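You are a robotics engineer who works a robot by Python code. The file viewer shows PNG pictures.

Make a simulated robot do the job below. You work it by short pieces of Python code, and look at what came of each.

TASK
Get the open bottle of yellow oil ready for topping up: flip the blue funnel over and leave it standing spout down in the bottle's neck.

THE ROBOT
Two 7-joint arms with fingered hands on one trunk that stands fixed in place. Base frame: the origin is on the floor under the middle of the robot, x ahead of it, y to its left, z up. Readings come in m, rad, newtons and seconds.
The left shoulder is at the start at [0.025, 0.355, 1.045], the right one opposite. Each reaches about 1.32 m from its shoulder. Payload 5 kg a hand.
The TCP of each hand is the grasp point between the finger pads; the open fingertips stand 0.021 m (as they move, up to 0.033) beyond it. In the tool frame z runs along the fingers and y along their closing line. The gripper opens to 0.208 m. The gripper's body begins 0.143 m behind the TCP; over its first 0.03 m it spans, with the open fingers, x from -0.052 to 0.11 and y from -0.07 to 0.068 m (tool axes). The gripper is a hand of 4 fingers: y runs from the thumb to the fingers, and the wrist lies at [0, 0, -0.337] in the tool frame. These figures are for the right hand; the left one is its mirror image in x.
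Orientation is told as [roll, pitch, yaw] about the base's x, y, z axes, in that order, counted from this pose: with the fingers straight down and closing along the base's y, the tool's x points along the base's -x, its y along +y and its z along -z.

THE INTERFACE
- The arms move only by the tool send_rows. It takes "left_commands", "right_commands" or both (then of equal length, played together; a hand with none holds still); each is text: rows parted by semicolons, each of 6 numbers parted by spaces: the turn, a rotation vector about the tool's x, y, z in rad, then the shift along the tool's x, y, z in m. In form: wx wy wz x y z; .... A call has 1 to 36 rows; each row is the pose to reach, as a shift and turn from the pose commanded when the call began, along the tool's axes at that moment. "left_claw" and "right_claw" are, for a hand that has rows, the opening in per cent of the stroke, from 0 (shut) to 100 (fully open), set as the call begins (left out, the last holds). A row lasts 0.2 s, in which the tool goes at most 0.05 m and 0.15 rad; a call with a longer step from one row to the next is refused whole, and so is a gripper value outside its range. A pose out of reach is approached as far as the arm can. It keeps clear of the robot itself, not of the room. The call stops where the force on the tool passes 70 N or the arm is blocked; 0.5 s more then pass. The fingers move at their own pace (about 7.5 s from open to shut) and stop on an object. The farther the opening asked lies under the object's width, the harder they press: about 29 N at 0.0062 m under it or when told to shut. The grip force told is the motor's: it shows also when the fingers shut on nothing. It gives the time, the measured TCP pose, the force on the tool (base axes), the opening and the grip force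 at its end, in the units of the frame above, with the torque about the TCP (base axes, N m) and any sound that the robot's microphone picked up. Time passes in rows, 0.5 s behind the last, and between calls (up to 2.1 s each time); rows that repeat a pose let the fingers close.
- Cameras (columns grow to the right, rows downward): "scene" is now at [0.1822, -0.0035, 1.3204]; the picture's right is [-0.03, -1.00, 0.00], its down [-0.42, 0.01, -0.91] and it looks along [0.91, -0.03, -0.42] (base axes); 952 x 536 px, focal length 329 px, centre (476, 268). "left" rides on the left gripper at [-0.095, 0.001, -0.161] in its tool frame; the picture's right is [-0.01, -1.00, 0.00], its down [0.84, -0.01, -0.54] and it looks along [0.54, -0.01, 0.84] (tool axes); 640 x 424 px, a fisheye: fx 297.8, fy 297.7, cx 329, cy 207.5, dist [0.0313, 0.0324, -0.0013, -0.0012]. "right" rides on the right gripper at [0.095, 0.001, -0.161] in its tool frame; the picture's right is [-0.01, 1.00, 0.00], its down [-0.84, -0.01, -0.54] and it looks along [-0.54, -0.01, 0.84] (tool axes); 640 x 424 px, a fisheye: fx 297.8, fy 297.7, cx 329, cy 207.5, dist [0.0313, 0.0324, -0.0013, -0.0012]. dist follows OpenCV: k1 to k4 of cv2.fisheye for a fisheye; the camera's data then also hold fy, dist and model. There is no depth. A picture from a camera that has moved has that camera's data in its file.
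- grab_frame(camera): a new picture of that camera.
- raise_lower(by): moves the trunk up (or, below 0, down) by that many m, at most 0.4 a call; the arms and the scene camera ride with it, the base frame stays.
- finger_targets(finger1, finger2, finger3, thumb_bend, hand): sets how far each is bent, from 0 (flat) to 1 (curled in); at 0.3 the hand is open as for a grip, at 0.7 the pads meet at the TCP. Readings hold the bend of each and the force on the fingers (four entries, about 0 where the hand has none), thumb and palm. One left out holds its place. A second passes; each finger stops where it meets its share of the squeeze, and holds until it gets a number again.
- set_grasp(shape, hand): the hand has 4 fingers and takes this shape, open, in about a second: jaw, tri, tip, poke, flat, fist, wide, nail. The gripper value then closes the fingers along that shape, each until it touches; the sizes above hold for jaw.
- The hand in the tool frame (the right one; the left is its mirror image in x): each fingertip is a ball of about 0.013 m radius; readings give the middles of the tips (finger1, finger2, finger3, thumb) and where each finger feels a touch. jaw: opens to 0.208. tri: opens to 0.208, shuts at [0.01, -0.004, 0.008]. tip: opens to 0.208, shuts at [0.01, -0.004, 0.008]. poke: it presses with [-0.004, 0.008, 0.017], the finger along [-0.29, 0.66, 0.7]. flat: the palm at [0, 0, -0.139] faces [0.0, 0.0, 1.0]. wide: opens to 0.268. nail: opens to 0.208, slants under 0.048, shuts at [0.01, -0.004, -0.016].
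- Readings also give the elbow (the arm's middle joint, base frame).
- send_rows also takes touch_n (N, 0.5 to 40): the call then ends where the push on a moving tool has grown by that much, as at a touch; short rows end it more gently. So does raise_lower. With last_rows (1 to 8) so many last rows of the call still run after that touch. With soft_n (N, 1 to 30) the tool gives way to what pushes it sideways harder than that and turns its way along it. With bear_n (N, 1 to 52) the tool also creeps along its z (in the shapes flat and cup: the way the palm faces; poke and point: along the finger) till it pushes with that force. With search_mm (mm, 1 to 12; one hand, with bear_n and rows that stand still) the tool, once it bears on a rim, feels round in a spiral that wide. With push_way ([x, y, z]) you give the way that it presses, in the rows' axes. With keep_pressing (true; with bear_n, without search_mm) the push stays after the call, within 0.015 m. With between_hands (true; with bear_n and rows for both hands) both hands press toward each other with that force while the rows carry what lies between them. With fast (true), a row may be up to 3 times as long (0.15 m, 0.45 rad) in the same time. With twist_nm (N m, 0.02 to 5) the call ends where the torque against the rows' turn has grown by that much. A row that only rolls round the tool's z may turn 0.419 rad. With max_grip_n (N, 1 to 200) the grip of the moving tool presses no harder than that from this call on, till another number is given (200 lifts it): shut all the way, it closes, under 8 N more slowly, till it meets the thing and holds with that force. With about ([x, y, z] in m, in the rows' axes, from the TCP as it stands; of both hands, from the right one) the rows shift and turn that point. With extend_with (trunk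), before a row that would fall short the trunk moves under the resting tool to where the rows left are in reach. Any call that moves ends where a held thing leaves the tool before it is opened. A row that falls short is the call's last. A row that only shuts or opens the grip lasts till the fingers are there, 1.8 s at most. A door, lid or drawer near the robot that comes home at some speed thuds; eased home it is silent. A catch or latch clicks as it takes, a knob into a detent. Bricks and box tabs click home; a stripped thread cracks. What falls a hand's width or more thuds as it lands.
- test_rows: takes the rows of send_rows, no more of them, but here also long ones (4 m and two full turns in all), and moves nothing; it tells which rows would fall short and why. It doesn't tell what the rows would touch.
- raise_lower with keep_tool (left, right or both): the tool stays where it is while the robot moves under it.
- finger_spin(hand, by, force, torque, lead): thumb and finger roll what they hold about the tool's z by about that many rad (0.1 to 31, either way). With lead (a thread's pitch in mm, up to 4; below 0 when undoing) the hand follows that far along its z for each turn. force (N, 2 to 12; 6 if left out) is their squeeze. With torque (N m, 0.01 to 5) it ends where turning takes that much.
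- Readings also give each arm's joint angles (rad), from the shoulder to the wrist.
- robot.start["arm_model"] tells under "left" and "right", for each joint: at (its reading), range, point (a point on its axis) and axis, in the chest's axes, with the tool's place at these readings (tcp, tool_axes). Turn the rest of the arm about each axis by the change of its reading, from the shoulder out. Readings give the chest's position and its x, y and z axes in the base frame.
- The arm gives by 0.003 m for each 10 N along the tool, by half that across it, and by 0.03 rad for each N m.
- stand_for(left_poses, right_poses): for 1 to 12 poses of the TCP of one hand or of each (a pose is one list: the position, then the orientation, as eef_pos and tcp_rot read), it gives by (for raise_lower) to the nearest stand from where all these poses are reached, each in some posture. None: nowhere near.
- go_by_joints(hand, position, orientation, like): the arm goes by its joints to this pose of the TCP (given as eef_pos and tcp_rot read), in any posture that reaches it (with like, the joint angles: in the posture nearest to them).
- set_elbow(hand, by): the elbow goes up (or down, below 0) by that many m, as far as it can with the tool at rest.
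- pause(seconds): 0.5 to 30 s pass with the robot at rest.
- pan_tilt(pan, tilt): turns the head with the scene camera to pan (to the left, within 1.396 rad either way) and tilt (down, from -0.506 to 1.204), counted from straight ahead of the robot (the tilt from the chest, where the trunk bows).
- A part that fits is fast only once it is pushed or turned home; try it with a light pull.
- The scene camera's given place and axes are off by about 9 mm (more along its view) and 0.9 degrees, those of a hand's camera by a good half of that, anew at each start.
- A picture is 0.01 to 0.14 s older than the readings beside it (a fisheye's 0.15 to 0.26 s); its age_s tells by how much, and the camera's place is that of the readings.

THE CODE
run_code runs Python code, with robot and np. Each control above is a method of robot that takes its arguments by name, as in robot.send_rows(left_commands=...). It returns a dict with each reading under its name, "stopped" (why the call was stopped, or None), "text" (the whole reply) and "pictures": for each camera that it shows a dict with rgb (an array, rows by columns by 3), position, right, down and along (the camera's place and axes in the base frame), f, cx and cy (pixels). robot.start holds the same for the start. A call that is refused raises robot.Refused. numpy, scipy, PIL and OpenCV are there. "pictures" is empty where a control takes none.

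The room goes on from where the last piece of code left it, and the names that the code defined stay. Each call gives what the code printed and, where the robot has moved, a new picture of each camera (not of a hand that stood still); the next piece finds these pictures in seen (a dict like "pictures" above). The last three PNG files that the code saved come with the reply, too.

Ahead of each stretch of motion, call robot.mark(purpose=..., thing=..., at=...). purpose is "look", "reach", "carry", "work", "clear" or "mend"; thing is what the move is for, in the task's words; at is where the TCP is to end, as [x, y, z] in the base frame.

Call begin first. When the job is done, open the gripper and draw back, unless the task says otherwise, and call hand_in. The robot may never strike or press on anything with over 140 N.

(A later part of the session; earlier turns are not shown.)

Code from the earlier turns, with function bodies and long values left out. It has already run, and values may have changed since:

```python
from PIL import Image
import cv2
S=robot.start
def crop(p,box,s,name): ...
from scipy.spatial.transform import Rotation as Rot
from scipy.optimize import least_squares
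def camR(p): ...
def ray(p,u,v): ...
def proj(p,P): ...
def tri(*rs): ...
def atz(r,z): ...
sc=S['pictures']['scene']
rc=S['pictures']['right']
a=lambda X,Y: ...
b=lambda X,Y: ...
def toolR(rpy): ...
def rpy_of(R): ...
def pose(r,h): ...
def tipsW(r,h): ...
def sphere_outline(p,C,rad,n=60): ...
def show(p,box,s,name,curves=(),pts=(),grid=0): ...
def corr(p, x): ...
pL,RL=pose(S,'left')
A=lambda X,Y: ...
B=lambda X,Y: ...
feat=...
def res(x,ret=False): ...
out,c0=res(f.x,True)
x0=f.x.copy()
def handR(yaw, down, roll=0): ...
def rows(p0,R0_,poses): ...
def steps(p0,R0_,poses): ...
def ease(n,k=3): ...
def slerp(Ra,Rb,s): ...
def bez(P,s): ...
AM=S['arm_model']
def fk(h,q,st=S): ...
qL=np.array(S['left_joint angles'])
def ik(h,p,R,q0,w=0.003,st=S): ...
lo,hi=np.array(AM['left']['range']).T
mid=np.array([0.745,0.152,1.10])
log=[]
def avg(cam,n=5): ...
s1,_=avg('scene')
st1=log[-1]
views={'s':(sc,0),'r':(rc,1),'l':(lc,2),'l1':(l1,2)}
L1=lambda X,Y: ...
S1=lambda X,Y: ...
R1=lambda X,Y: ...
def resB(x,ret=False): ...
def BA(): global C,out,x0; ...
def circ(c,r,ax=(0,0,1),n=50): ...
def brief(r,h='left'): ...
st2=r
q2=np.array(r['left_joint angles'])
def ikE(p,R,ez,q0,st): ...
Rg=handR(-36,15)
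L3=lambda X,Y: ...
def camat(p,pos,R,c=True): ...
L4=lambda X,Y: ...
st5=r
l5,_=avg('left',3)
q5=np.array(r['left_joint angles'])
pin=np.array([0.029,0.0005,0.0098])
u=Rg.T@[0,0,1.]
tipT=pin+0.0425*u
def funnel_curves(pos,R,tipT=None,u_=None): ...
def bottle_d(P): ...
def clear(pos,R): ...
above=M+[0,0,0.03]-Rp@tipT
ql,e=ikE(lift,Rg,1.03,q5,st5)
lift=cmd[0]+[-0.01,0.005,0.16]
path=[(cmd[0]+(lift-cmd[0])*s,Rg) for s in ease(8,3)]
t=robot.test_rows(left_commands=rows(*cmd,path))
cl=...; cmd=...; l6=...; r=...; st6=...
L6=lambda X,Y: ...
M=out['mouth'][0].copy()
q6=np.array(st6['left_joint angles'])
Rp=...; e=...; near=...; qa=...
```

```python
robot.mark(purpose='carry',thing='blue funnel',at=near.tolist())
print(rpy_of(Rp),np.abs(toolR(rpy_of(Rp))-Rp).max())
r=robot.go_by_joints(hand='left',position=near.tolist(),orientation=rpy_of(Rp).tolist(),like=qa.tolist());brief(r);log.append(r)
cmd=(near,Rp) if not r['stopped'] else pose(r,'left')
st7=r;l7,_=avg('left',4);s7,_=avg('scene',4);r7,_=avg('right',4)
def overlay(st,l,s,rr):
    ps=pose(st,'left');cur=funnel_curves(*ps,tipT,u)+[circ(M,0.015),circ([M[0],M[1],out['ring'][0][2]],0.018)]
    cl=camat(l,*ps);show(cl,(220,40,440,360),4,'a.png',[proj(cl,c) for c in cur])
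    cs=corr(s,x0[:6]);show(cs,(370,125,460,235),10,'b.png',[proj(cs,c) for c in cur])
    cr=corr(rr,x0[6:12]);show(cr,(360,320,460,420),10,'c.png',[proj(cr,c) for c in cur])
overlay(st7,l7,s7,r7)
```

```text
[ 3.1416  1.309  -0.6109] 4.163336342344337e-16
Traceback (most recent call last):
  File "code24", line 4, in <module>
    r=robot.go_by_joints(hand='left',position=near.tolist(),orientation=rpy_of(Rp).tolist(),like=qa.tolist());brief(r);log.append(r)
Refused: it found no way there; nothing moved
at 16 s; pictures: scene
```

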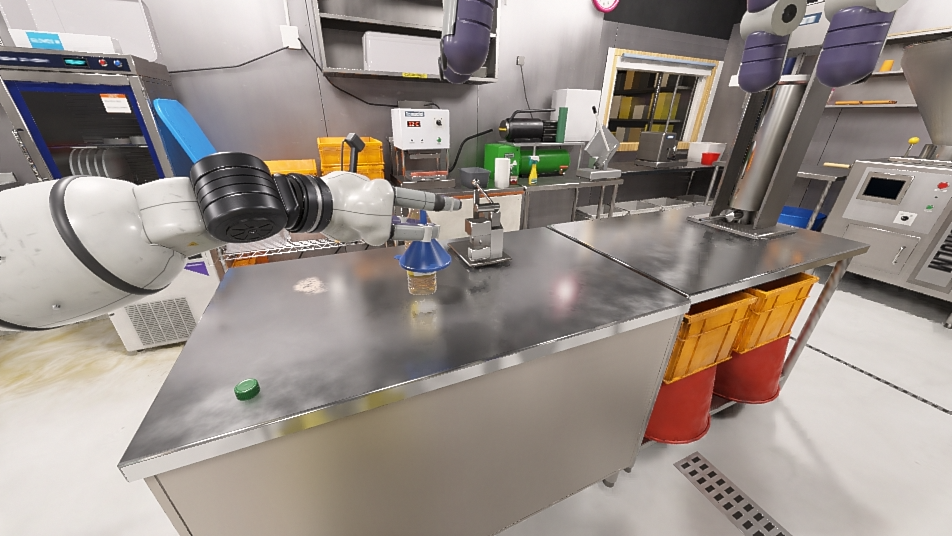

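```python
def jac(q,st):
    a,b,_=fk('left',q,st);J=np.zeros((6,7))
    for i in range(7):
        d=q.copy();d[i]+=1e-5;a2,b2,_=fk('left',d,st);J[:3,i]=(a2-a)/1e-5;W=(b2-b)@b.T/1e-5;J[3:,i]=[W[2,1],W[0,2],W[1,0]]
    return a,b,J
def sim(q,start,path,st,sub=3,k=0.0):
    Q=[];prev=start;q=q.copy();m=(lo+hi)/2;h=(hi-lo)/2
    for p,R in path:
        for s in np.arange(1,sub+1)/sub:
            pp=prev[0]+(p-prev[0])*s;RR_=slerp(prev[1],R,s)
            for it in range(3):
                a,b,J=jac(q,st);e=np.r_[pp-a,Rot.from_matrix(RR_@b.T).as_rotvec()]
                Jp=J.T@np.linalg.inv(J@J.T+1e-4*np.eye(6));dq=Jp@e
                if it==0: dq+=(np.eye(7)-Jp@J)@(-k/sub*(q-m)/h)
                q=np.clip(q+dq,lo,hi)
        prev=(p,R);Q.append(q.copy())
    return np.array(Q)
p5=pose(st5,'left')
for k in (0,0.02,0.05,0.1):
    print(k,sim(q5,p5,[(p5[0]+(lift-p5[0])*s,Rg) for s in ease(8,3)],st5,k=k)[-1],sim(qL,(pL,RL),[(bez([pL,[0.66,0.21,1.33],mid],s),slerp(RL,handR(-33,12),s)) for s in ease(14,3)],S,k=k)[-1])
print(q6,st1['left_joint angles'])
def flip(yawm,yawe,n=26):
    Rp=handR(yawe,-15,180);fw=np.array([Rp[0,2],Rp[1,2],0]);fw/=np.linalg.norm(fw)
    near=M+[0,0,0.035]-Rp@tipT-0.035*fw
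    return [(bez([cmd[0],[0.90,0.075,1.19],near],s),handR(float(bez([-36,yawm,yawe],s)),15-30*s,-180*s)) for s in ease(n,3)]
for ym,ye in [(-38,-40),(-75,-45),(-95,-48)]:
    path=flip(ym,ye);print(ym,ye,steps(*cmd,path),robot.test_rows(left_commands=rows(*cmd,path))['text'].split('\n')[0])
    for k in (0,0.05):
        Q=sim(q6,cmd,path,st6,k=k)
        for i in range(1,len(path),4): print('  ',k,np.round(Q[i],2),round(fk('left',Q[i],st6)[2][3][2],2),np.array(clear(*path[i])))
```

```text
0 [ 1.6394  0.7306 -1.297   1.9252 -2.2827  0.7927 -0.717 ] [ 2.437   0.9169 -2.2318  2.3196 -2.7612  0.5899  0.1685]
0.02 [ 1.6121  0.7245 -1.2623  1.9252 -2.2824  0.8101 -0.7378] [ 2.3958  0.9352 -2.1824  2.3195 -2.7277  0.6026  0.1143]
0.05 [ 1.5768  0.7154 -1.2173  1.9252 -2.2829  0.8329 -0.7647] [ 2.251   0.9836 -2.0126  2.3195 -2.6355  0.6484 -0.0432]
0.1 [ 1.5309  0.7013 -1.1583  1.9252 -2.2847  0.8635 -0.7999] [ 1.9953  1.0256 -1.72    2.3195 -2.5304  0.73   -0.2478]
[ 1.649  0.735 -1.309  1.92  -2.269  0.784 -0.724] [2.147, 1.005, -1.894, 2.321, -2.581, 0.684, -0.136]
-38 -40 (np.float64(0.010728937437495974), 0.1333843935424549) every row is in reach
   0 [ 1.61  0.73 -1.26  1.93 -2.3   0.79 -0.6 ] 1.07 [0.062 0.092 0.159]
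   0 [ 1.46  0.7  -1.09  1.91 -2.36  0.78 -0.16] 1.01 [0.095 0.085 0.162]
   0 [ 1.3   0.64 -0.91  1.88 -2.4   0.75  0.24] 0.95 [0.124 0.073 0.195]
   0 [ 1.16  0.56 -0.73  1.83 -2.41  0.71  0.58] 0.88 [0.104 0.062 0.255]
   0 [ 1.04  0.44 -0.56  1.76 -2.36  0.66  0.86] 0.83 [0.079 0.06  0.31 ]
   0 [ 0.97  0.32 -0.41  1.65 -2.23  0.6   1.09] 0.79 [0.053 0.057 0.308]
   0 [ 0.94  0.25 -0.32  1.55 -2.07  0.56  1.21] 0.77 [0.038 0.047 0.305]
   0.05 [ 1.6   0.73 -1.25  1.93 -2.3   0.8  -0.61] 1.06 [0.062 0.092 0.159]
   0.05 [ 1.43  0.69 -1.04  1.91 -2.36  0.8  -0.19] 1.0 [0.095 0.085 0.162]
   0.05 [ 1.26  0.62 -0.85  1.88 -2.4   0.79  0.18] 0.93 [0.124 0.073 0.195]
   0.05 [ 1.12  0.51 -0.66  1.83 -2.4   0.75  0.51] 0.86 [0.104 0.062 0.255]
   0.05 [ 1.01  0.39 -0.49  1.76 -2.35  0.71  0.79] 0.81 [0.079 0.06  0.31 ]
   0.05 [ 0.95  0.28 -0.35  1.65 -2.23  0.64  1.03] 0.78 [0.053 0.057 0.308]
   0.05 [ 0.93  0.21 -0.28  1.55 -2.08  0.59  1.18] 0.77 [0.038 0.047 0.305]
-75 -45 (np.float64(0.010956991389911077), 0.13290697240417465) every row is in reach
   0 [ 1.62  0.75 -1.27  1.9  -2.22  0.72 -0.68] 1.07 [0.062 0.089 0.159]
   0 [ 1.53  0.77 -1.18  1.8  -1.87  0.53 -0.59] 1.04 [0.106 0.072 0.162]
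   0 [ 1.44  0.74 -1.08  1.68 -1.49  0.46 -0.53] 1.0 [0.122 0.062 0.195]
   0 [ 1.37  0.7  -1.01  1.59 -1.25  0.45 -0.32] 0.98 [0.102 0.06  0.255]
   0 [ 1.34  0.68 -1.    1.53 -1.08  0.37 -0.  ] 0.96 [0.078 0.065 0.31 ]
   0 [ 1.34  0.67 -1.06  1.5  -0.93  0.21  0.35] 0.96 [0.052 0.052 0.308]
   0 [ 1.34  0.66 -1.1   1.48 -0.79  0.04  0.56] 0.96 [0.038 0.047 0.305]
   0.05 [ 1.6   0.74 -1.26  1.9  -2.22  0.73 -0.69] 1.06 [0.062 0.089 0.159]
   0.05 [ 1.49  0.75 -1.13  1.8  -1.88  0.56 -0.61] 1.02 [0.106 0.072 0.162]
   0.05 [ 1.39  0.72 -1.02  1.68 -1.53  0.51 -0.53] 0.99 [0.122 0.062 0.195]
   0.05 [ 1.33  0.68 -0.95  1.59 -1.3   0.48 -0.3 ] 0.96 [0.102 0.06  0.255]
   0.05 [ 1.31  0.66 -0.95  1.53 -1.14  0.4   0.03] 0.95 [0.078 0.065 0.31 ]
   0.05 [ 1.32  0.66 -1.03  1.5  -1.    0.22  0.4 ] 0.95 [0.052 0.052 0.308]
   0.05 [ 1.33  0.66 -1.1   1.48 -0.82  0.05  0.59] 0.95 [0.038 0.047 0.305]
-95 -48 (np.float64(0.011098176121172173), 0.13739034470373854) every row is in reach
   0 [ 1.62  0.75 -1.28  1.89 -2.17  0.69 -0.73] 1.07 [0.063 0.087 0.159]
   0 [ 1.53  0.77 -1.19  1.71 -1.49  0.5  -0.99] 1.04 [0.111 0.067 0.162]
   0 [ 1.41  0.69 -1.02  1.53 -1.05  0.61 -1.01] 0.99 [0.122 0.058 0.195]
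   0 [ 1.38  0.65 -0.98  1.4  -0.82  0.66 -0.76] 0.98 [0.101 0.06  0.255]
   0 [ 1.38  0.64 -1.01  1.35 -0.66  0.59 -0.4 ] 0.97 [0.077 0.067 0.31 ]
   0 [ 1.37  0.66 -1.08  1.39 -0.51  0.37 -0.04] 0.97 [0.052 0.048 0.308]
   0 [ 1.34  0.65 -1.1   1.44 -0.38  0.13  0.17] 0.96 [0.038 0.047 0.305]
   0.05 [ 1.61  0.75 -1.26  1.89 -2.17  0.7  -0.74] 1.06 [0.063 0.087 0.159]
   0.05 [ 1.5   0.75 -1.14  1.71 -1.52  0.53 -0.98] 1.03 [0.111 0.067 0.162]
   0.05 [ 1.39  0.68 -0.97  1.53 -1.09  0.64 -0.99] 0.98 [0.122 0.058 0.195]
   0.05 [ 1.36  0.63 -0.94  1.4  -0.87  0.68 -0.73] 0.97 [0.101 0.06  0.255]
   0.05 [ 1.35  0.62 -0.96  1.35 -0.72  0.61 -0.36] 0.96 [0.077 0.067 0.31 ]
   0.05 [ 1.34  0.64 -1.03  1.39 -0.59  0.39  0.02] 0.96 [0.052 0.048 0.308]
   0.05 [ 1.33  0.65 -1.08  1.44 -0.46  0.13  0.24] 0.95 [0.038 0.047 0.305]
at 16 s; pictures: scene
```

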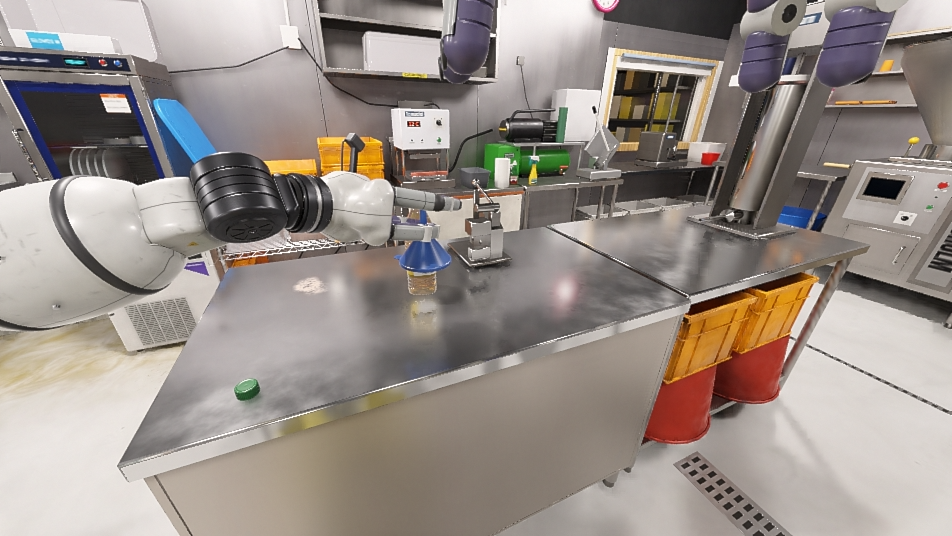

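```python
import time,itertools
m_=AM['left'];AX=np.array(m_['axis']);AX/=np.linalg.norm(AX,axis=1)[:,None];PT=np.array(m_['point']);AT=np.array(m_['at'])
KK=[np.array([[0,-a[2],a[1]],[a[2],0,-a[0]],[-a[1],a[0],0]]) for a in AX];KK2=[k@k for k in KK]
def jac(q,st):
    R=np.array(st['chest axes']).T;t=np.array(st['chest position']);P=np.zeros((7,3));Z=np.zeros((7,3))
    for i in range(7):
        P[i]=R@PT[i]+t;Z[i]=R@AX[i];d=q[i]-AT[i];R=R@(np.eye(3)+np.sin(d)*KK[i]+(1-np.cos(d))*KK2[i]);t=P[i]-R@PT[i]
    a=R@m_['tcp']+t;return a,R@np.array(m_['tool_axes']).T,np.r_[np.cross(Z,a-P).T,Z.T]
def flip(y1,y2,ye,t1,t2,n=26,r1=1/3,r2=2/3):
    Rp=handR(ye,-15,180);fw=np.array([Rp[0,2],Rp[1,2],0]);fw/=np.linalg.norm(fw)
    near=M+[0,0,0.035]-Rp@tipT-0.035*fw
    return [(bez([cmd[0],[0.93,0.085,1.18],near],s),handR(float(bez([-36,y1,y2,ye],s)),float(bez([15,t1,t2,-15],s)),-180*float(bez([0,r1,r2,1],s)))) for s in ease(n,3)]
t0=time.time();R_=[]
for y1,y2,ye,(t1,t2),(r1,r2) in itertools.product((-50,-65,-80),(-35,-50),(-30,-38),((5,-5),(-10,-15),(-25,-15)),((1/3,2/3),(0.1,0.5))):
    path=flip(y1,y2,ye,t1,t2,r1=r1,r2=r2);Q=sim(q6,cmd,path,st6,sub=1)
    ez=[fk('left',q,st6)[2][3][2] for q in Q[::5]];R_.append((round(min(ez),3),round(ez[-1],3),y1,y2,ye,t1,t2,round(r1,2),np.round(Q[-1],2),round(np.abs(np.diff(Q,axis=0)).max(),2)))
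for x in sorted(R_,key=lambda x:-x[0])[:40]: print(*x)
print(time.time()-t0)
```

```text
1.071 1.105 -80 -50 -30 -25 -15 0.1 [ 1.74  0.68 -1.72  1.65 -0.54 -0.54  0.61] 0.43
1.071 1.114 -80 -50 -38 -25 -15 0.1 [ 1.77  0.7  -1.77  1.58 -0.93 -0.39  1.05] 0.47
1.023 1.027 -80 -50 -30 5 -5 0.1 [ 1.53  0.68 -1.42  1.65 -0.4  -0.46  0.28] 0.18
1.013 1.013 -65 -50 -30 -10 -15 0.1 [ 1.49  0.68 -1.37  1.65 -0.36 -0.45  0.21] 0.14
1.011 1.098 -80 -50 -30 5 -5 0.33 [ 1.73  0.68 -1.69  1.65 -0.53 -0.53  0.58] 0.17
1.009 1.009 -80 -35 -30 -25 -15 0.1 [ 1.48  0.67 -1.35  1.65 -0.35 -0.44  0.19] 0.2
1.009 1.013 -80 -50 -38 5 -5 0.33 [ 1.49  0.7  -1.36  1.58 -0.62 -0.23  0.5 ] 0.17
1.008 1.008 -80 -35 -38 -25 -15 0.1 [ 1.48  0.7  -1.34  1.58 -0.59 -0.22  0.46] 0.22
0.993 1.017 -65 -50 -38 -25 -15 0.1 [ 1.5   0.7  -1.37  1.58 -0.64 -0.23  0.53] 0.16
0.989 1.035 -80 -35 -30 -10 -15 0.33 [ 1.55  0.68 -1.45  1.65 -0.41 -0.47  0.31] 0.16
0.982 0.992 -80 -35 -38 -10 -15 0.33 [ 1.43  0.69 -1.28  1.58 -0.47 -0.2   0.31] 0.16
0.978 0.978 -80 -50 -38 5 -5 0.1 [ 1.4   0.68 -1.22  1.58 -0.35 -0.19  0.15] 0.19
0.974 0.974 -65 -50 -38 -10 -15 0.1 [ 1.38  0.67 -1.2   1.58 -0.3  -0.19  0.09] 0.18
0.971 1.049 -65 -50 -38 -25 -15 0.33 [ 1.59  0.71 -1.51  1.58 -0.79 -0.28  0.76] 0.15
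0.97 1.039 -65 -50 -30 -25 -15 0.33 [ 1.56  0.68 -1.47  1.65 -0.42 -0.47  0.33] 0.16
0.968 0.968 -80 -35 -30 -10 -15 0.1 [ 1.37  0.65 -1.2   1.65 -0.23 -0.42 -0.03] 0.19
0.967 1.028 -65 -50 -38 -10 -15 0.33 [ 1.53  0.7  -1.42  1.58 -0.7  -0.25  0.62] 0.13
0.96 0.96 -80 -35 -38 -10 -15 0.1 [ 1.35  0.66 -1.14  1.58 -0.16 -0.18 -0.08] 0.19
0.959 0.976 -80 -50 -30 -10 -15 0.33 [ 1.4   0.65 -1.23  1.65 -0.26 -0.42  0.01] 0.22
0.956 0.967 -80 -50 -38 -10 -15 0.33 [ 1.37  0.67 -1.17  1.58 -0.24 -0.18  0.01] 0.23
0.945 0.945 -80 -50 -38 -10 -15 0.1 [ 1.31  0.65 -1.08  1.58  0.01 -0.17 -0.3 ] 0.28
0.937 0.955 -80 -35 -30 -25 -15 0.33 [ 1.34  0.64 -1.15  1.65 -0.19 -0.41 -0.11] 0.39
0.926 0.963 -80 -35 -38 -25 -15 0.33 [ 1.36  0.66 -1.16  1.58 -0.19 -0.18 -0.05] 0.32
0.925 0.925 -80 -50 -30 -10 -15 0.1 [ 1.27  0.6  -1.04  1.65 -0.08 -0.4  -0.3 ] 0.27
0.91 0.937 -80 -50 -30 -25 -15 0.33 [ 1.3   0.62 -1.08  1.65 -0.13 -0.4  -0.22] 0.48
0.907 0.953 -80 -50 -38 -25 -15 0.33 [ 1.33  0.66 -1.12  1.58 -0.08 -0.18 -0.18] 0.5
0.819 0.819 -80 -35 -38 5 -5 0.33 [ 1.03  0.42 -0.58  1.58 -2.23  0.37  1.58] 0.3
0.815 0.815 -65 -50 -38 5 -5 0.33 [ 1.02  0.41 -0.56  1.58 -2.22  0.38  1.56] 0.19
0.806 0.806 -65 -50 -38 5 -5 0.1 [ 1.    0.38 -0.52  1.58 -2.21  0.41  1.51] 0.28
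0.795 0.795 -80 -35 -38 5 -5 0.1 [ 0.98  0.34 -0.46  1.58 -2.19  0.45  1.44] 0.47
0.783 0.783 -50 -50 -38 5 -5 0.33 [ 0.96  0.3  -0.41  1.58 -2.18  0.49  1.38] 0.1
0.781 0.781 -65 -35 -38 5 -5 0.33 [ 0.95  0.29 -0.39  1.58 -2.18  0.5   1.36] 0.14
0.776 0.776 -50 -50 -38 5 -5 0.1 [ 0.94  0.27 -0.37  1.58 -2.17  0.52  1.34] 0.14
0.77 0.77 -50 -50 -38 -10 -15 0.33 [ 0.93  0.24 -0.33  1.58 -2.17  0.55  1.3 ] 0.11
0.77 0.77 -50 -50 -38 -25 -15 0.33 [ 0.93  0.24 -0.33  1.58 -2.17  0.55  1.3 ] 0.11
0.767 0.767 -50 -35 -38 5 -5 0.33 [ 0.93  0.23 -0.31  1.58 -2.17  0.56  1.28] 0.1
0.767 0.767 -65 -35 -38 5 -5 0.1 [ 0.93  0.23 -0.31  1.58 -2.17  0.56  1.28] 0.15
0.765 0.765 -50 -50 -38 -25 -15 0.1 [ 0.92  0.21 -0.3   1.58 -2.17  0.57  1.26] 0.16
0.764 0.764 -50 -50 -38 -10 -15 0.1 [ 0.92  0.21 -0.29  1.58 -2.17  0.58  1.26] 0.15
0.764 0.764 -80 -35 -30 5 -5 0.33 [ 0.92  0.24 -0.4   1.65 -2.61  0.54  1.68] 0.29
1.2631747722625732
at 16 s; pictures: none, as the robot has not moved
```

```python
def sim(q,start,path,st,sub=2,k=0.0,lam=1e-4,w=np.ones(7)):
    Q=[];prev=start;q=q.copy();m=(lo+hi)/2;h=(hi-lo)/2;W=np.diag(w)
    for p,R in path:
        for s in np.arange(1,sub+1)/sub:
            pp=prev[0]+(p-prev[0])*s;RR_=slerp(prev[1],R,s)
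            for it in range(3):
                a,b,J=jac(q,st);e=np.r_[pp-a,Rot.from_matrix(RR_@b.T).as_rotvec()]
                Jp=W@J.T@np.linalg.inv(J@W@J.T+lam*np.eye(6));dq=Jp@e
                if it==0: dq+=(np.eye(7)-Jp@J)@(-k/sub*(q-m)/h)
                q=np.clip(q+dq,lo,hi)
        prev=(p,R);Q.append(q.copy())
    return np.array(Q)
c_=np.array([0.528,0.475]);e1=np.array([0.372,-0.928]);e2=np.array([0.928,0.372])
def armclear(q,st):
    pts=fk('left',q,st)[2];P=np.r_[np.linspace(pts[3],pts[4],6),np.linspace(pts[4],pts[5],12)]
    d=np.c_[np.maximum(-(P[:,:2]-c_)@e1,0),np.maximum(-(P[:,:2]-c_)@e2,0),np.maximum(P[:,2]-0.85,0)]
    return np.linalg.norm(d,axis=1).min()-0.07
print('at the touch',armclear(q2,st2))
rng=np.random.default_rng(1)
mods=[dict(k=rng.uniform(0,0.04),lam=10**rng.uniform(-5,-2.3),w=np.exp(rng.normal(0,0.3,7))) for i in range(14)]
for par in [(-80,-50,-30,5,-5),(-75,-60,-32,5,-5),(-75,-60,-32,0,-15),(-70,-65,-33,-5,-15),(-80,-60,-33,0,-15),(-70,-55,-33,-5,-15)]:
    path=flip(*par);Qs=[sim(q6,cmd,path,st6,**m) for m in mods]
    print(par,np.round(steps(*cmd,path),3),'min clear',np.round([min(armclear(q,st6) for q in Q[9::4]) for Q in Qs],2),'end elbow',np.round([fk('left',Q[-1],st6)[2][3][2] for Q in Qs],2),np.min([clear(*p) for p in path],0))
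```

```text
at the touch -0.0010153375863176384
(-80, -50, -30, 5, -5) [0.008 0.138] min clear [ 0.15  0.15 -0.06  0.15  0.15  0.16  0.14  0.15  0.15  0.15  0.13  0.13
  0.15  0.13] end elbow [1.1  1.06 0.75 1.07 1.1  1.08 1.05 1.06 1.12 1.1  1.03 1.02 1.06 1.04] [0.038 0.045 0.154]
(-75, -60, -32, 5, -5) [0.008 0.136] min clear [0.13 0.13 0.1  0.13 0.14 0.14 0.12 0.13 0.14 0.14 0.12 0.11 0.13 0.12] end elbow [1.07 1.03 1.14 1.02 1.06 1.06 1.02 1.03 1.08 1.06 1.01 1.   1.03 1.01] [0.038 0.045 0.154]
(-75, -60, -32, 0, -15) [0.008 0.139] min clear [0.1  0.09 0.07 0.08 0.11 0.1  0.09 0.1  0.1  0.11 0.09 0.09 0.1  0.08] end elbow [1.02 0.98 1.1  0.96 1.   1.01 0.97 0.98 1.02 1.   0.97 0.97 0.98 0.96] [0.038 0.042 0.154]
(-70, -65, -33, -5, -15) [0.008 0.14 ] min clear [0.08 0.09 0.05 0.08 0.09 0.09 0.09 0.09 0.09 0.09 0.09 0.09 0.09 0.08] end elbow [1.02 0.97 1.1  0.96 0.99 1.   0.97 0.98 1.01 1.   0.97 0.96 0.97 0.96] [0.038 0.042 0.154]
(-80, -60, -33, 0, -15) [0.008 0.142] min clear [0.1  0.08 0.06 0.07 0.1  0.1  0.08 0.09 0.1  0.1  0.08 0.08 0.09 0.08] end elbow [1.01 0.96 1.09 0.95 0.99 0.99 0.96 0.97 1.01 0.99 0.96 0.95 0.96 0.95] [0.038 0.042 0.154]
(-70, -55, -33, -5, -15) [0.008 0.139] min clear [0.1  0.11 0.07 0.1  0.1  0.1  0.1  0.11 0.1  0.1  0.11 0.1  0.11 0.1 ] end elbow [1.03 1.   1.1  0.98 1.02 1.02 0.99 1.   1.04 1.02 0.99 0.99 1.   0.98] [0.038 0.042 0.154]
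at 16 s; pictures: none, as the robot has not moved
```

```python
Rp=handR(-32,-15,180);fw=np.array([Rp[0,2],Rp[1,2],0]);fw/=np.linalg.norm(fw)
near=M+[0,0,0.032]-Rp@tipT-0.02*fw;c6=cmd
fl=lambda s:(bez([c6[0],[0.93,0.085,1.18],near],s),handR(float(bez([-36,-75,-60,-32],s)),15-30*s,-180*s))
pA=[fl(0.66*s) for s in ease(17,2)];pB=[fl(0.66+0.34*s) for s in ease(9,2)]
t=robot.test_rows(left_commands=rows(*cmd,pA+pB));print(t['text'],steps(*cmd,pA+pB),np.min([clear(*p) for p in pA+pB],0))
print('predicted',sim(q6,cmd,pA+pB,st6)[[16,-1]])
def overlay(st,l,s,rr):
    ps=pose(st,'left');cur=funnel_curves(*ps,tipT,u)+[circ(M,0.015),circ([M[0],M[1],out['ring'][0][2]],0.018)]
    cl=camat(l,*ps);show(cl,(220,40,440,360),4,'a.png',[proj(cl,c) for c in cur])
    cs=corr(s,x0[:6]);show(cs,(370,125,460,235),10,'b.png',[proj(cs,c) for c in cur])
    cr=corr(rr,x0[6:12]);show(cr,(360,320,460,420),10,'c.png',[proj(cr,c) for c in cur])
if 'every row is in reach' in t['text']:
    robot.mark(purpose='carry',thing='blue funnel',at=near.tolist())
    r=robot.send_rows(left_commands=rows(*cmd,pA));brief(r);log.append(r);cmd=pA[-1] if not r['stopped'] else pose(r,'left')
    qn=np.array(r['left_joint angles']);cl_=[min(armclear(q,r) for q in sim(qn,cmd,pB,r,**m)) for m in mods];print(np.round(cl_,2))
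    if not r['stopped'] and min(cl_)>0.06 and r['left_finger forces'][1]>5 and r['left_elbow'][2]>0.97:
        r=robot.send_rows(left_commands=rows(*cmd,pB));brief(r);log.append(r);cmd=pB[-1] if not r['stopped'] else pose(r,'left')
    st7=r;l7,_=avg('left',4);s7,_=avg('scene',4);r7,_=avg('right',4);overlay(st7,l7,s7,r7)
```

```text
every row is in reach
left fingertips at the last pose, as now bent (base frame): [[1.01, 0.047, 1.138], [1.026, 0.096, 1.195], [1.045, 0.128, 1.195], [1.085, 0.165, 1.138]] (np.float64(0.009058414170725327), 0.13653943419385586) [0.032 0.042 0.154]
predicted [[ 1.4631  0.7159 -1.1945  1.5404 -1.0094  0.2577 -0.1376]
 [ 1.5854  0.6654 -1.5041  1.5971 -0.5195 -0.4171  0.4564]]
stopped None clock 19.5
left_eef_pos [0.9711, 0.097, 1.1672]
left_tcp_rot [-1.67, 0.497, 0.576]
left_wrist_force [-0.6, 0.0, -0.4]
left_ft_torque [0.06, -0.02, 0.03]
left_width 0.1246
left_grasp_force 9.8
left_shape fingers
left_bend [0.48, 0.67, 0.67, 0.48]
left_finger forces [0.1, 10.4, 10.3, 0.0, 0.0, 0.1]
left_fingertips [[-0.0288, 0.0701, 0.0078], [0.0282, 0.0199, 0.0112], [0.0289, -0.0178, 0.0093], [-0.0285, -0.0695, 0.0092]]
left_touch [None, [0.0304, 0.0094, 0.0093], [0.029, -0.0078, 0.0095], None]
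left_joint angles [1.464, 0.717, -1.197, 1.541, -1.004, 0.251, -0.147]
left_elbow [0.4282, 0.6624, 1.0102]
left joints allow a turn about the tool's z of [2.967, -4.887]
extra stops so far 1
[0.14 0.13 0.15 0.13 0.13 0.13 0.13 0.13 0.14 0.13 0.12 0.11 0.13 0.12]
stopped None clock 21.7
left_eef_pos [1.0356, 0.1131, 1.1643]
left_tcp_rot [3.139, 1.309, -0.562]
left_wrist_force [-0.5, 0.6, -0.6]
left_ft_torque [-0.06, -0.04, 0.01]
left_width 0.1246
left_grasp_force 10.5
left_shape fingers
left_bend [0.48, 0.67, 0.67, 0.48]
left_finger forces [0.0, 10.3, 10.3, 0.0, 0.0, 0.0]
left_fingertips [[-0.0288, 0.0701, 0.0078], [0.0282, 0.0199, 0.0112], [0.0289, -0.0178, 0.0093], [-0.0285, -0.0695, 0.0092]]
left_touch [None, [0.0298, 0.01, 0.0092], [0.0299, -0.0083, 0.0101], None]
left_joint angles [1.571, 0.665, -1.494, 1.597, -0.524, -0.415, 0.45]
left_elbow [0.4497, 0.644, 1.0455]
left joints allow a turn about the tool's z of [4.363, -5.236]
extra stops so far 1
at 22 s; pictures: scene, left, a.png, b.png, c.png
```

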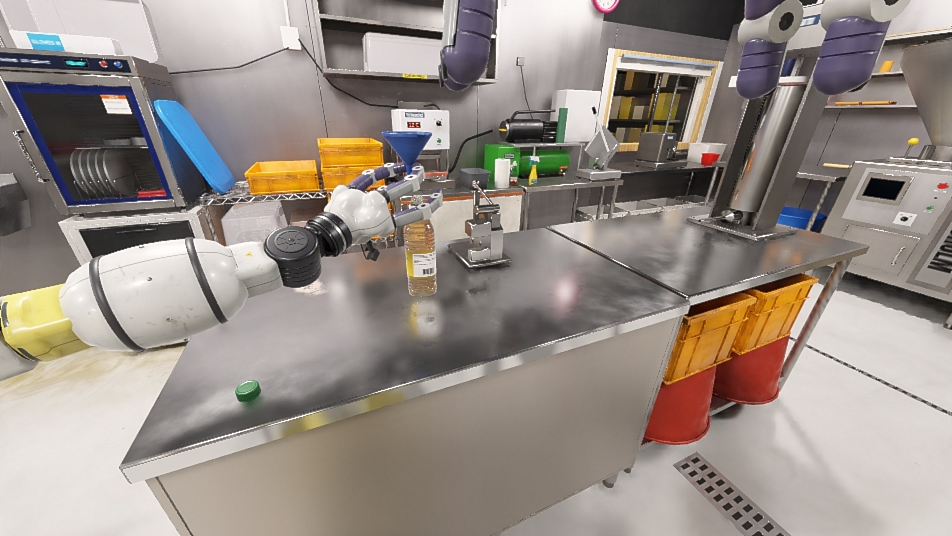

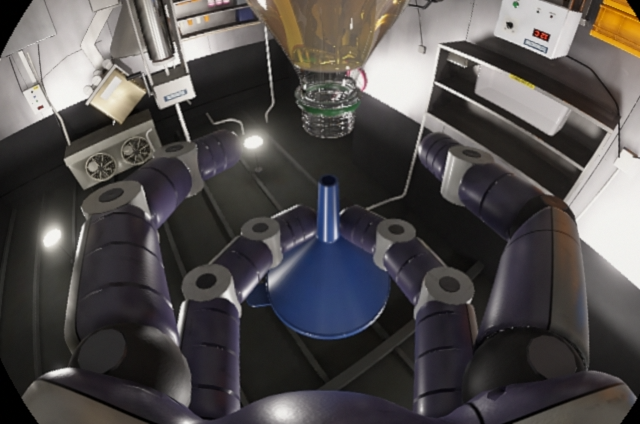

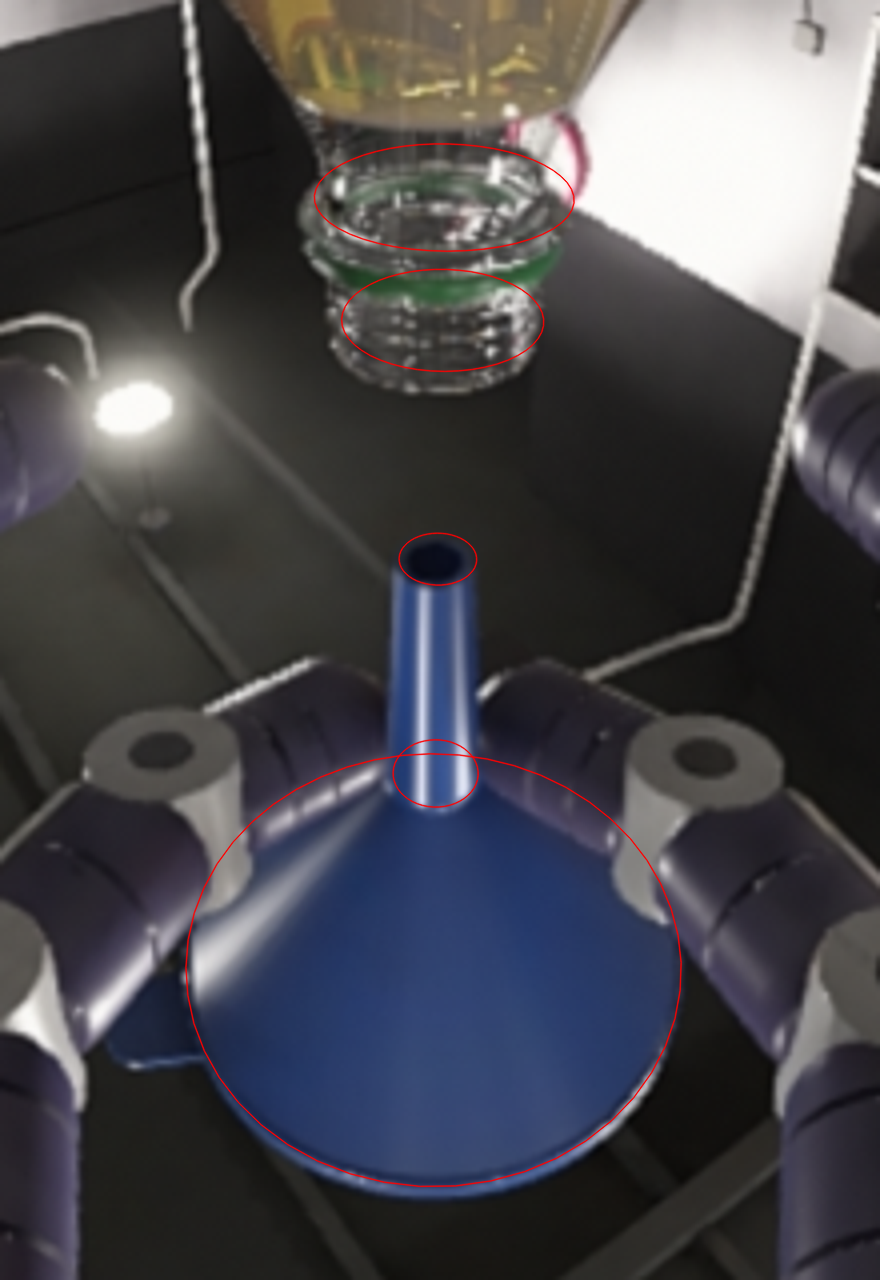

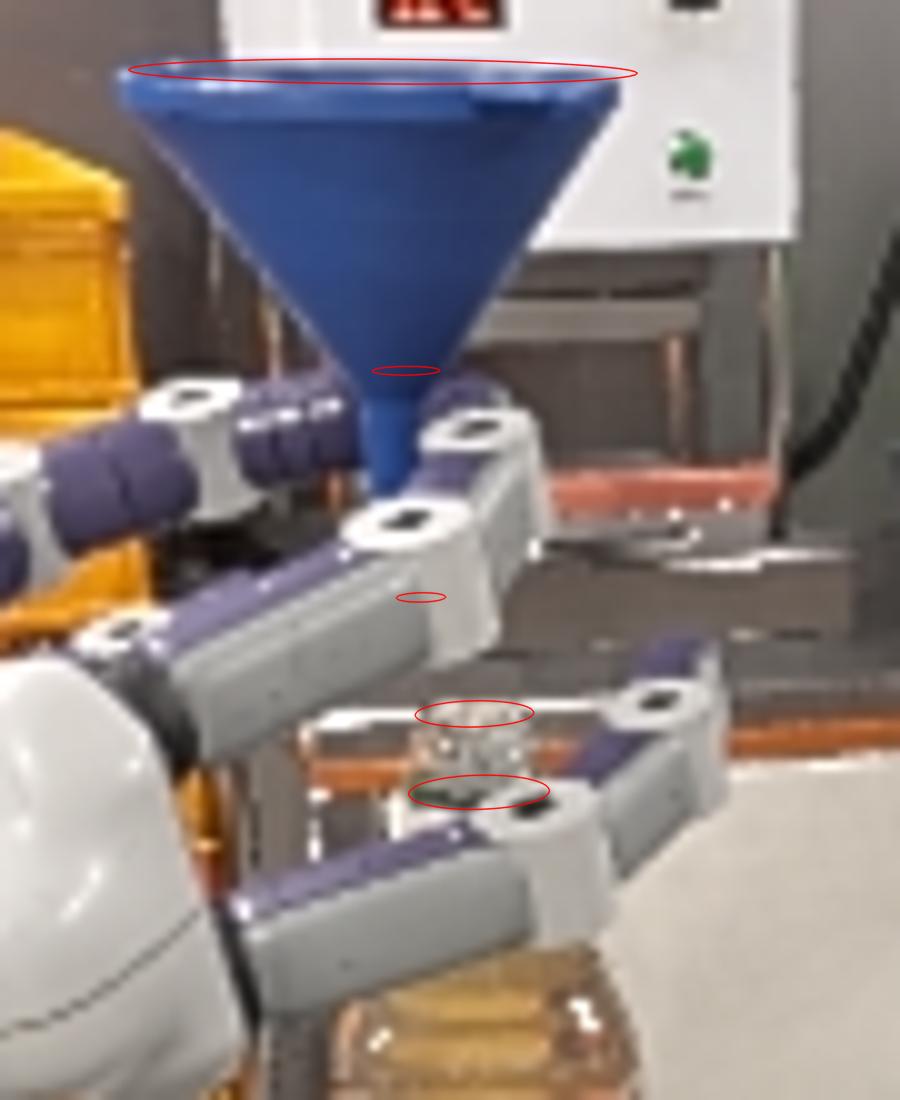

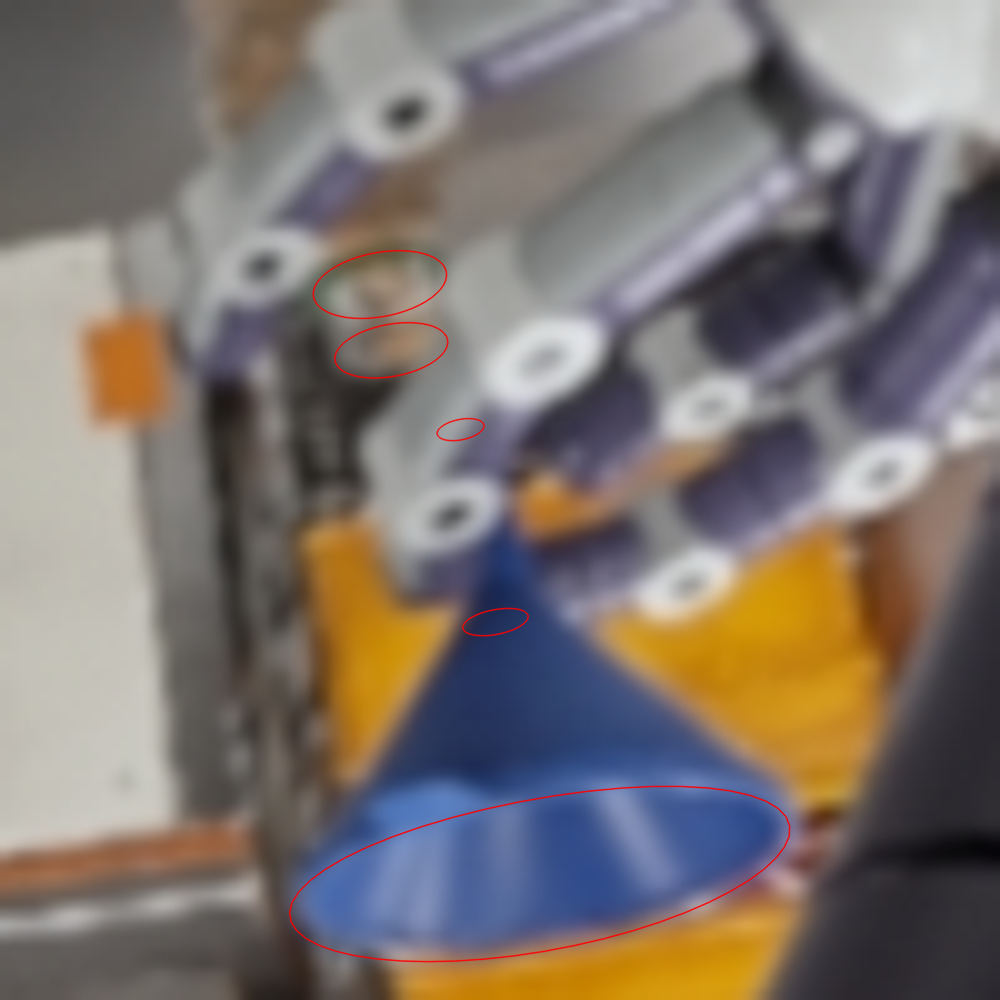

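```python
def shift(a,b,box):
    A_=cv2.cvtColor(a['rgb'],cv2.COLOR_RGB2GRAY).astype(np.float32);B_=cv2.cvtColor(b['rgb'],cv2.COLOR_RGB2GRAY).astype(np.float32)
    W=np.array([[1,0,box[0]],[0,1,box[1]]],np.float32)
    cc,W=cv2.findTransformECC(A_[box[1]:box[3],box[0]:box[2]].copy(),B_,W,cv2.MOTION_TRANSLATION,(3,100,1e-6),None,3)
    return W[:,2]-box[:2],cc
print(shift(s1,s7,(450,170,540,270)),shift(s1,s7,(402,228,440,268)),shift(sc,s1,(450,170,540,270)),shift(r1,r7,(290,295,355,380)))
i1=show(s1,(398,186,442,236),18,None);i2=show(s7,(398,186,442,236),18,None);Image.fromarray(np.hstack([i1,i2])).save('a.png')
show(l7,(285,55,375,200),9,'b.png')
im=s7['rgb'].astype(float);bl=(im[...,2]-im[...,0])
for y in range(135,174,2):
    row=bl[y,375:440];th=np.median(row[row>30])*0.5;ix=np.where(row>th)[0]
    a_,b_=ix[0],ix[-1];L_=a_-(row[a_]-th)/(row[a_]-row[a_-1]);R_=b_+(row[b_]-th)/(row[b_]-row[b_+1])
    print(y+.5,round(375.5+L_,2),round(375.5+R_,2),round(375.5+(L_+R_)/2,2))
```

```text
Traceback (most recent call last):
  File "code29", line 7, in <module>
    print(shift(s1,s7,(450,170,540,270)),shift(s1,s7,(402,228,440,268)),shift(sc,s1,(450,170,540,270)),shift(r1,r7,(290,295,355,380)))
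                                                                                                       ~~~~~^^^^^^^^^^^^^^^^^^^^^^^^^
  File "code29", line 3, in shift
    A_=cv2.cvtColor(a['rgb'],cv2.COLOR_RGB2GRAY).astype(np.float32);B_=cv2.cvtColor(b['rgb'],cv2.COLOR_RGB2GRAY).astype(np.float32)
                    ~^^^^^^^
TypeError: 'float' object is not subscriptable
at 22 s; pictures: none, as the robot has not moved
```

```python
print(shift(s1,s7,(450,170,540,270)),shift(s1,s7,(402,228,440,268)),shift(sc,s1,(450,170,540,270)),shift(rc,r7,(290,295,355,380)))
i1=show(s1,(398,186,442,236),18,None);i2=show(s7,(398,186,442,236),18,None);Image.fromarray(np.hstack([i1,i2])).save('a.png')
show(l7,(285,55,375,200),9,'b.png')
im=s7['rgb'].astype(float);bl=(im[...,2]-im[...,0])
for y in range(135,162,2):
    row=bl[y,375:440];th=np.median(row[row>30])*0.5;ix=np.where(row>th)[0]
    a_,b_=ix[0],ix[-1];L_=a_-(row[a_]-th)/(row[a_]-row[a_-1]);R_=b_+(row[b_]-th)/(row[b_]-row[b_+1])
    print(y+.5,round(375.5+L_,2),round(375.5+R_,2),round(375.5+(L_+R_)/2,2))
print(s7['position'],s7['along'],st7['chest position'],st7['right_eef_pos'])
```

```text
(array([-0.093 ,  0.8215]), 0.9860380589636643) (array([0.4477, 0.9897]), 0.8684300690285769) (array([0.019 , 0.3127]), 0.9920920511242819) (array([0.1401, 0.2023]), 0.9947848219674693)
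135.5 382.56 430.72 406.64
137.5 385.25 429.25 407.25
139.5 386.82 427.96 407.39
141.5 388.47 426.67 407.57
143.5 389.79 425.25 407.52
145.5 391.25 424.0 407.62
147.5 392.76 422.85 407.81
149.5 394.08 421.84 407.96
151.5 395.72 420.71 408.22
153.5 397.42 419.42 408.42
155.5 398.96 417.97 408.46
157.5 400.48 416.76 408.62
159.5 402.18 415.72 408.95
161.5 403.48 414.78 409.13
[ 0.1818 -0.0034  1.3251] [ 0.908  -0.03   -0.4179] [0.0041, 0.0008, 1.0507] [0.4488, -0.1282, 1.349]
at 22 s; pictures: a.png, b.png
```

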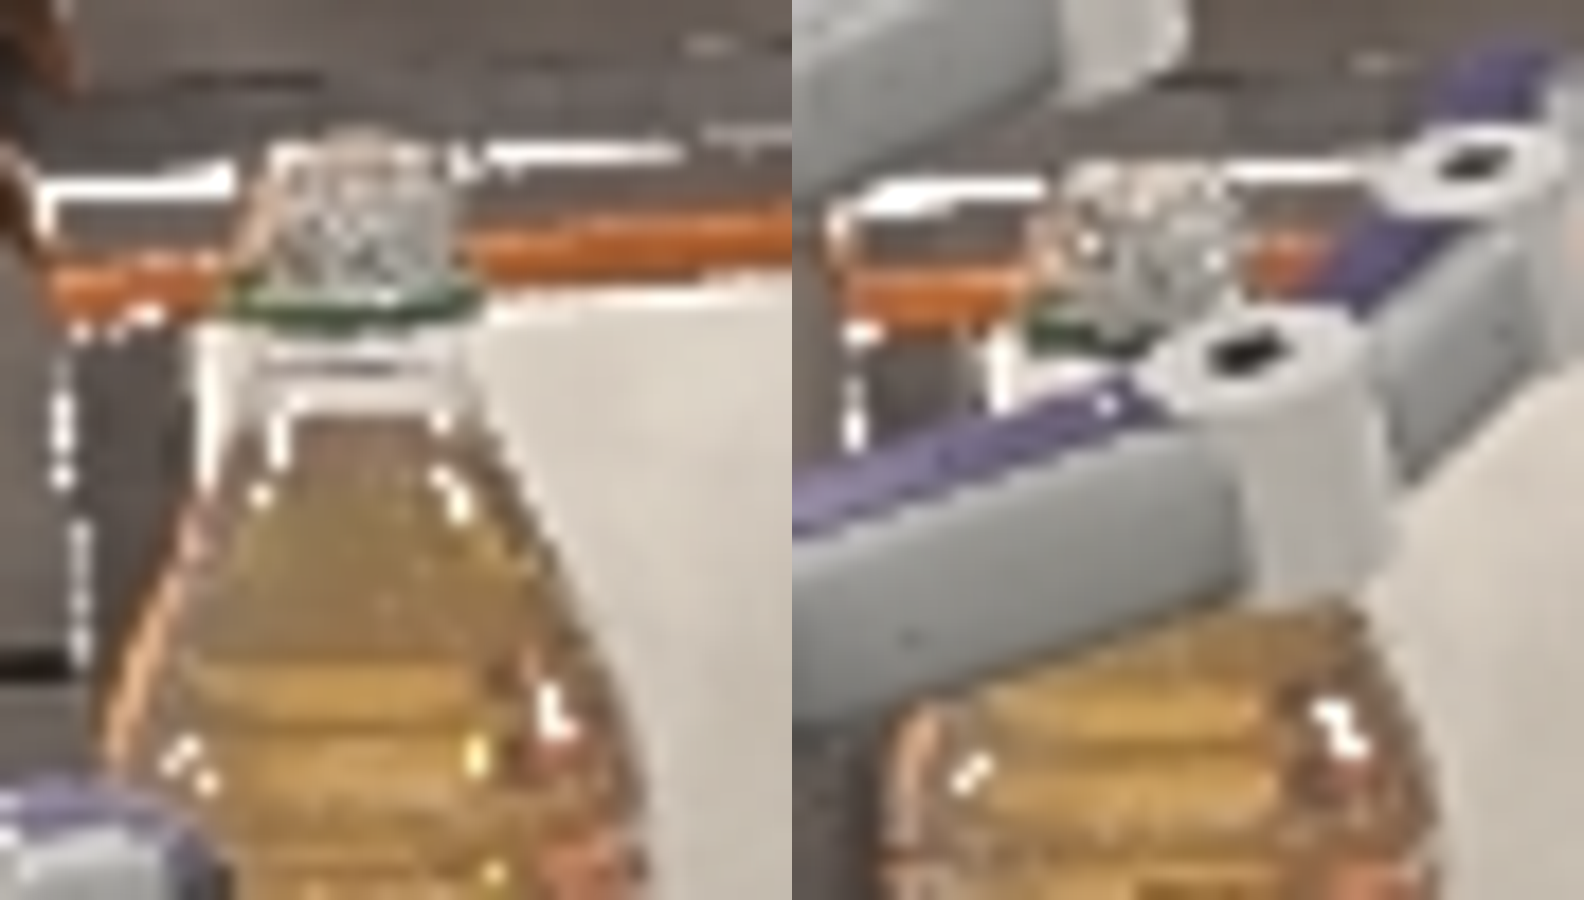

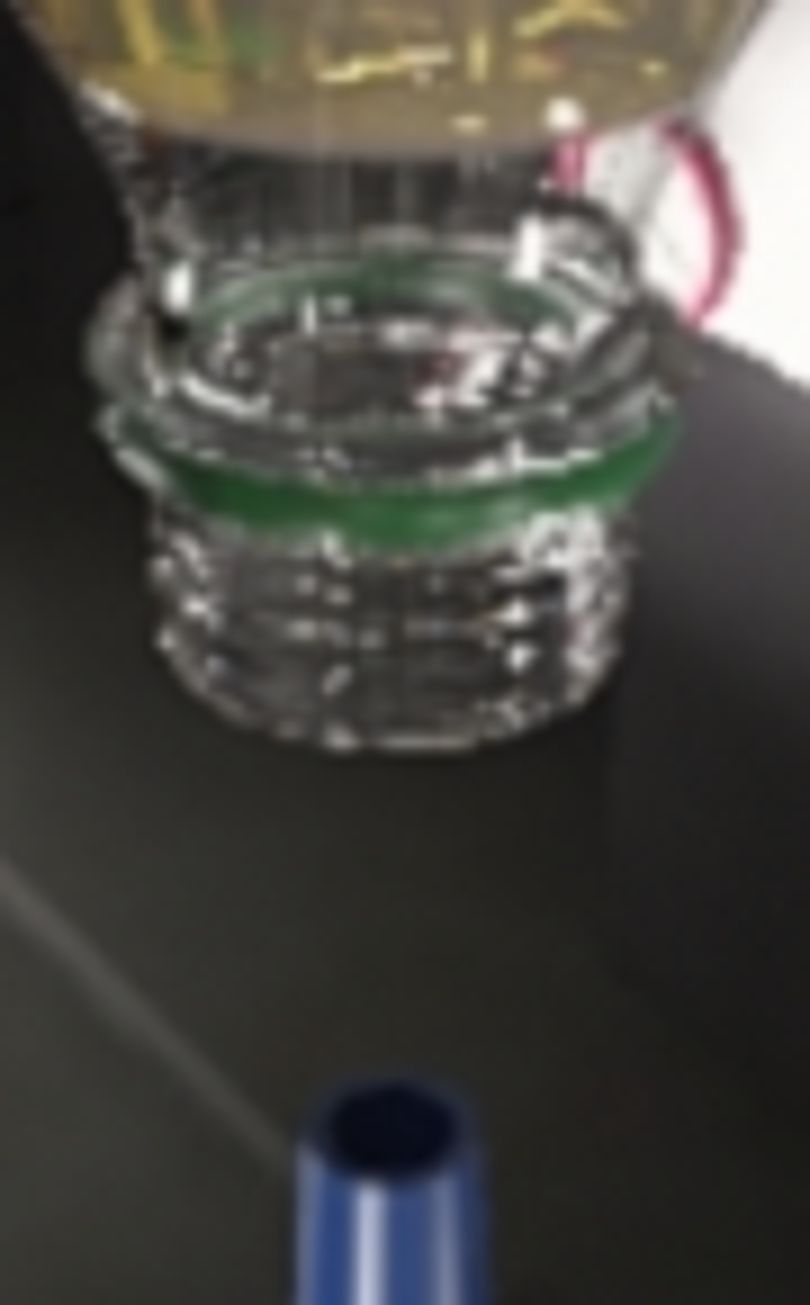

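```python
ps=pose(st7,'left');cl=camat(l7,*ps)
# refine the tip in the tool from the hand picture
f=least_squares(lambda d:np.r_[proj(cl,ps[0]+ps[1]@(tipT+d))[0]-[328.4,180.6],d/0.002],np.zeros(3),x_scale=1e-3);print('tip adj',f.x);tipT2=tipT+f.x
tw=ps[0]+ps[1]@tipT2;ax=ps[1]@u;print(tw,ax)
cs=corr(s7,x0[:6]);pa=proj(cs,[tw-0.121*ax,tw-0.054*ax]);print(pa)
du=408.0-np.interp(149.5,pa[:,1],pa[:,0]);print('du',du)
def rr(m):
    top=proj(cl,circ(m[:3],m[3],n=400))
    return [(top[:,0].min()-(285+158/9))/0.5,(top[:,0].max()-(285+618/9))/0.5,(top[:,1].max()-138.3)/0.4,(proj(cs,m[:3]-[0,0,0.019])[0,0]+du-417.8)/0.25,(m[3]-0.0153)/0.0005]
f=least_squares(rr,np.r_[M,0.015],x_scale=1e-3);M2=f.x[:3];print(f.x,f.fun,M)
lat=np.cross([0,0,1],fw);d=M2-tw;print('fw,lat,z',d@fw,d@lat,d[2])
print('scene mouth',proj(cs,M2)+[du,0])
# radius check from the earlier close view
c6_=C['l6'];show(c6_,(180,95,235,145),16,'a.png',[proj(c6_,circ(out['mouth'][0],f.x[3]))]);
```

```text
tip adj [ 0.0005  0.0005 -0.0003]
[1.0364 0.1114 1.1528] [-0.0004 -0.0006 -1.    ]
[[408.6226 131.8288]
 [410.6065 161.8637]]
du -1.7898178111242942
[1.0564 0.0979 1.127  0.0158] [ 0.2697 -0.352  -0.0352 -0.2185  1.0406] [1.0524 0.1022 1.12  ]
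fw,lat,z 0.024142190541913727 -0.0007871188815889308 -0.025769908117124762
scene mouth [[417.3249 193.2542]]
at 22 s; pictures: a.png
```

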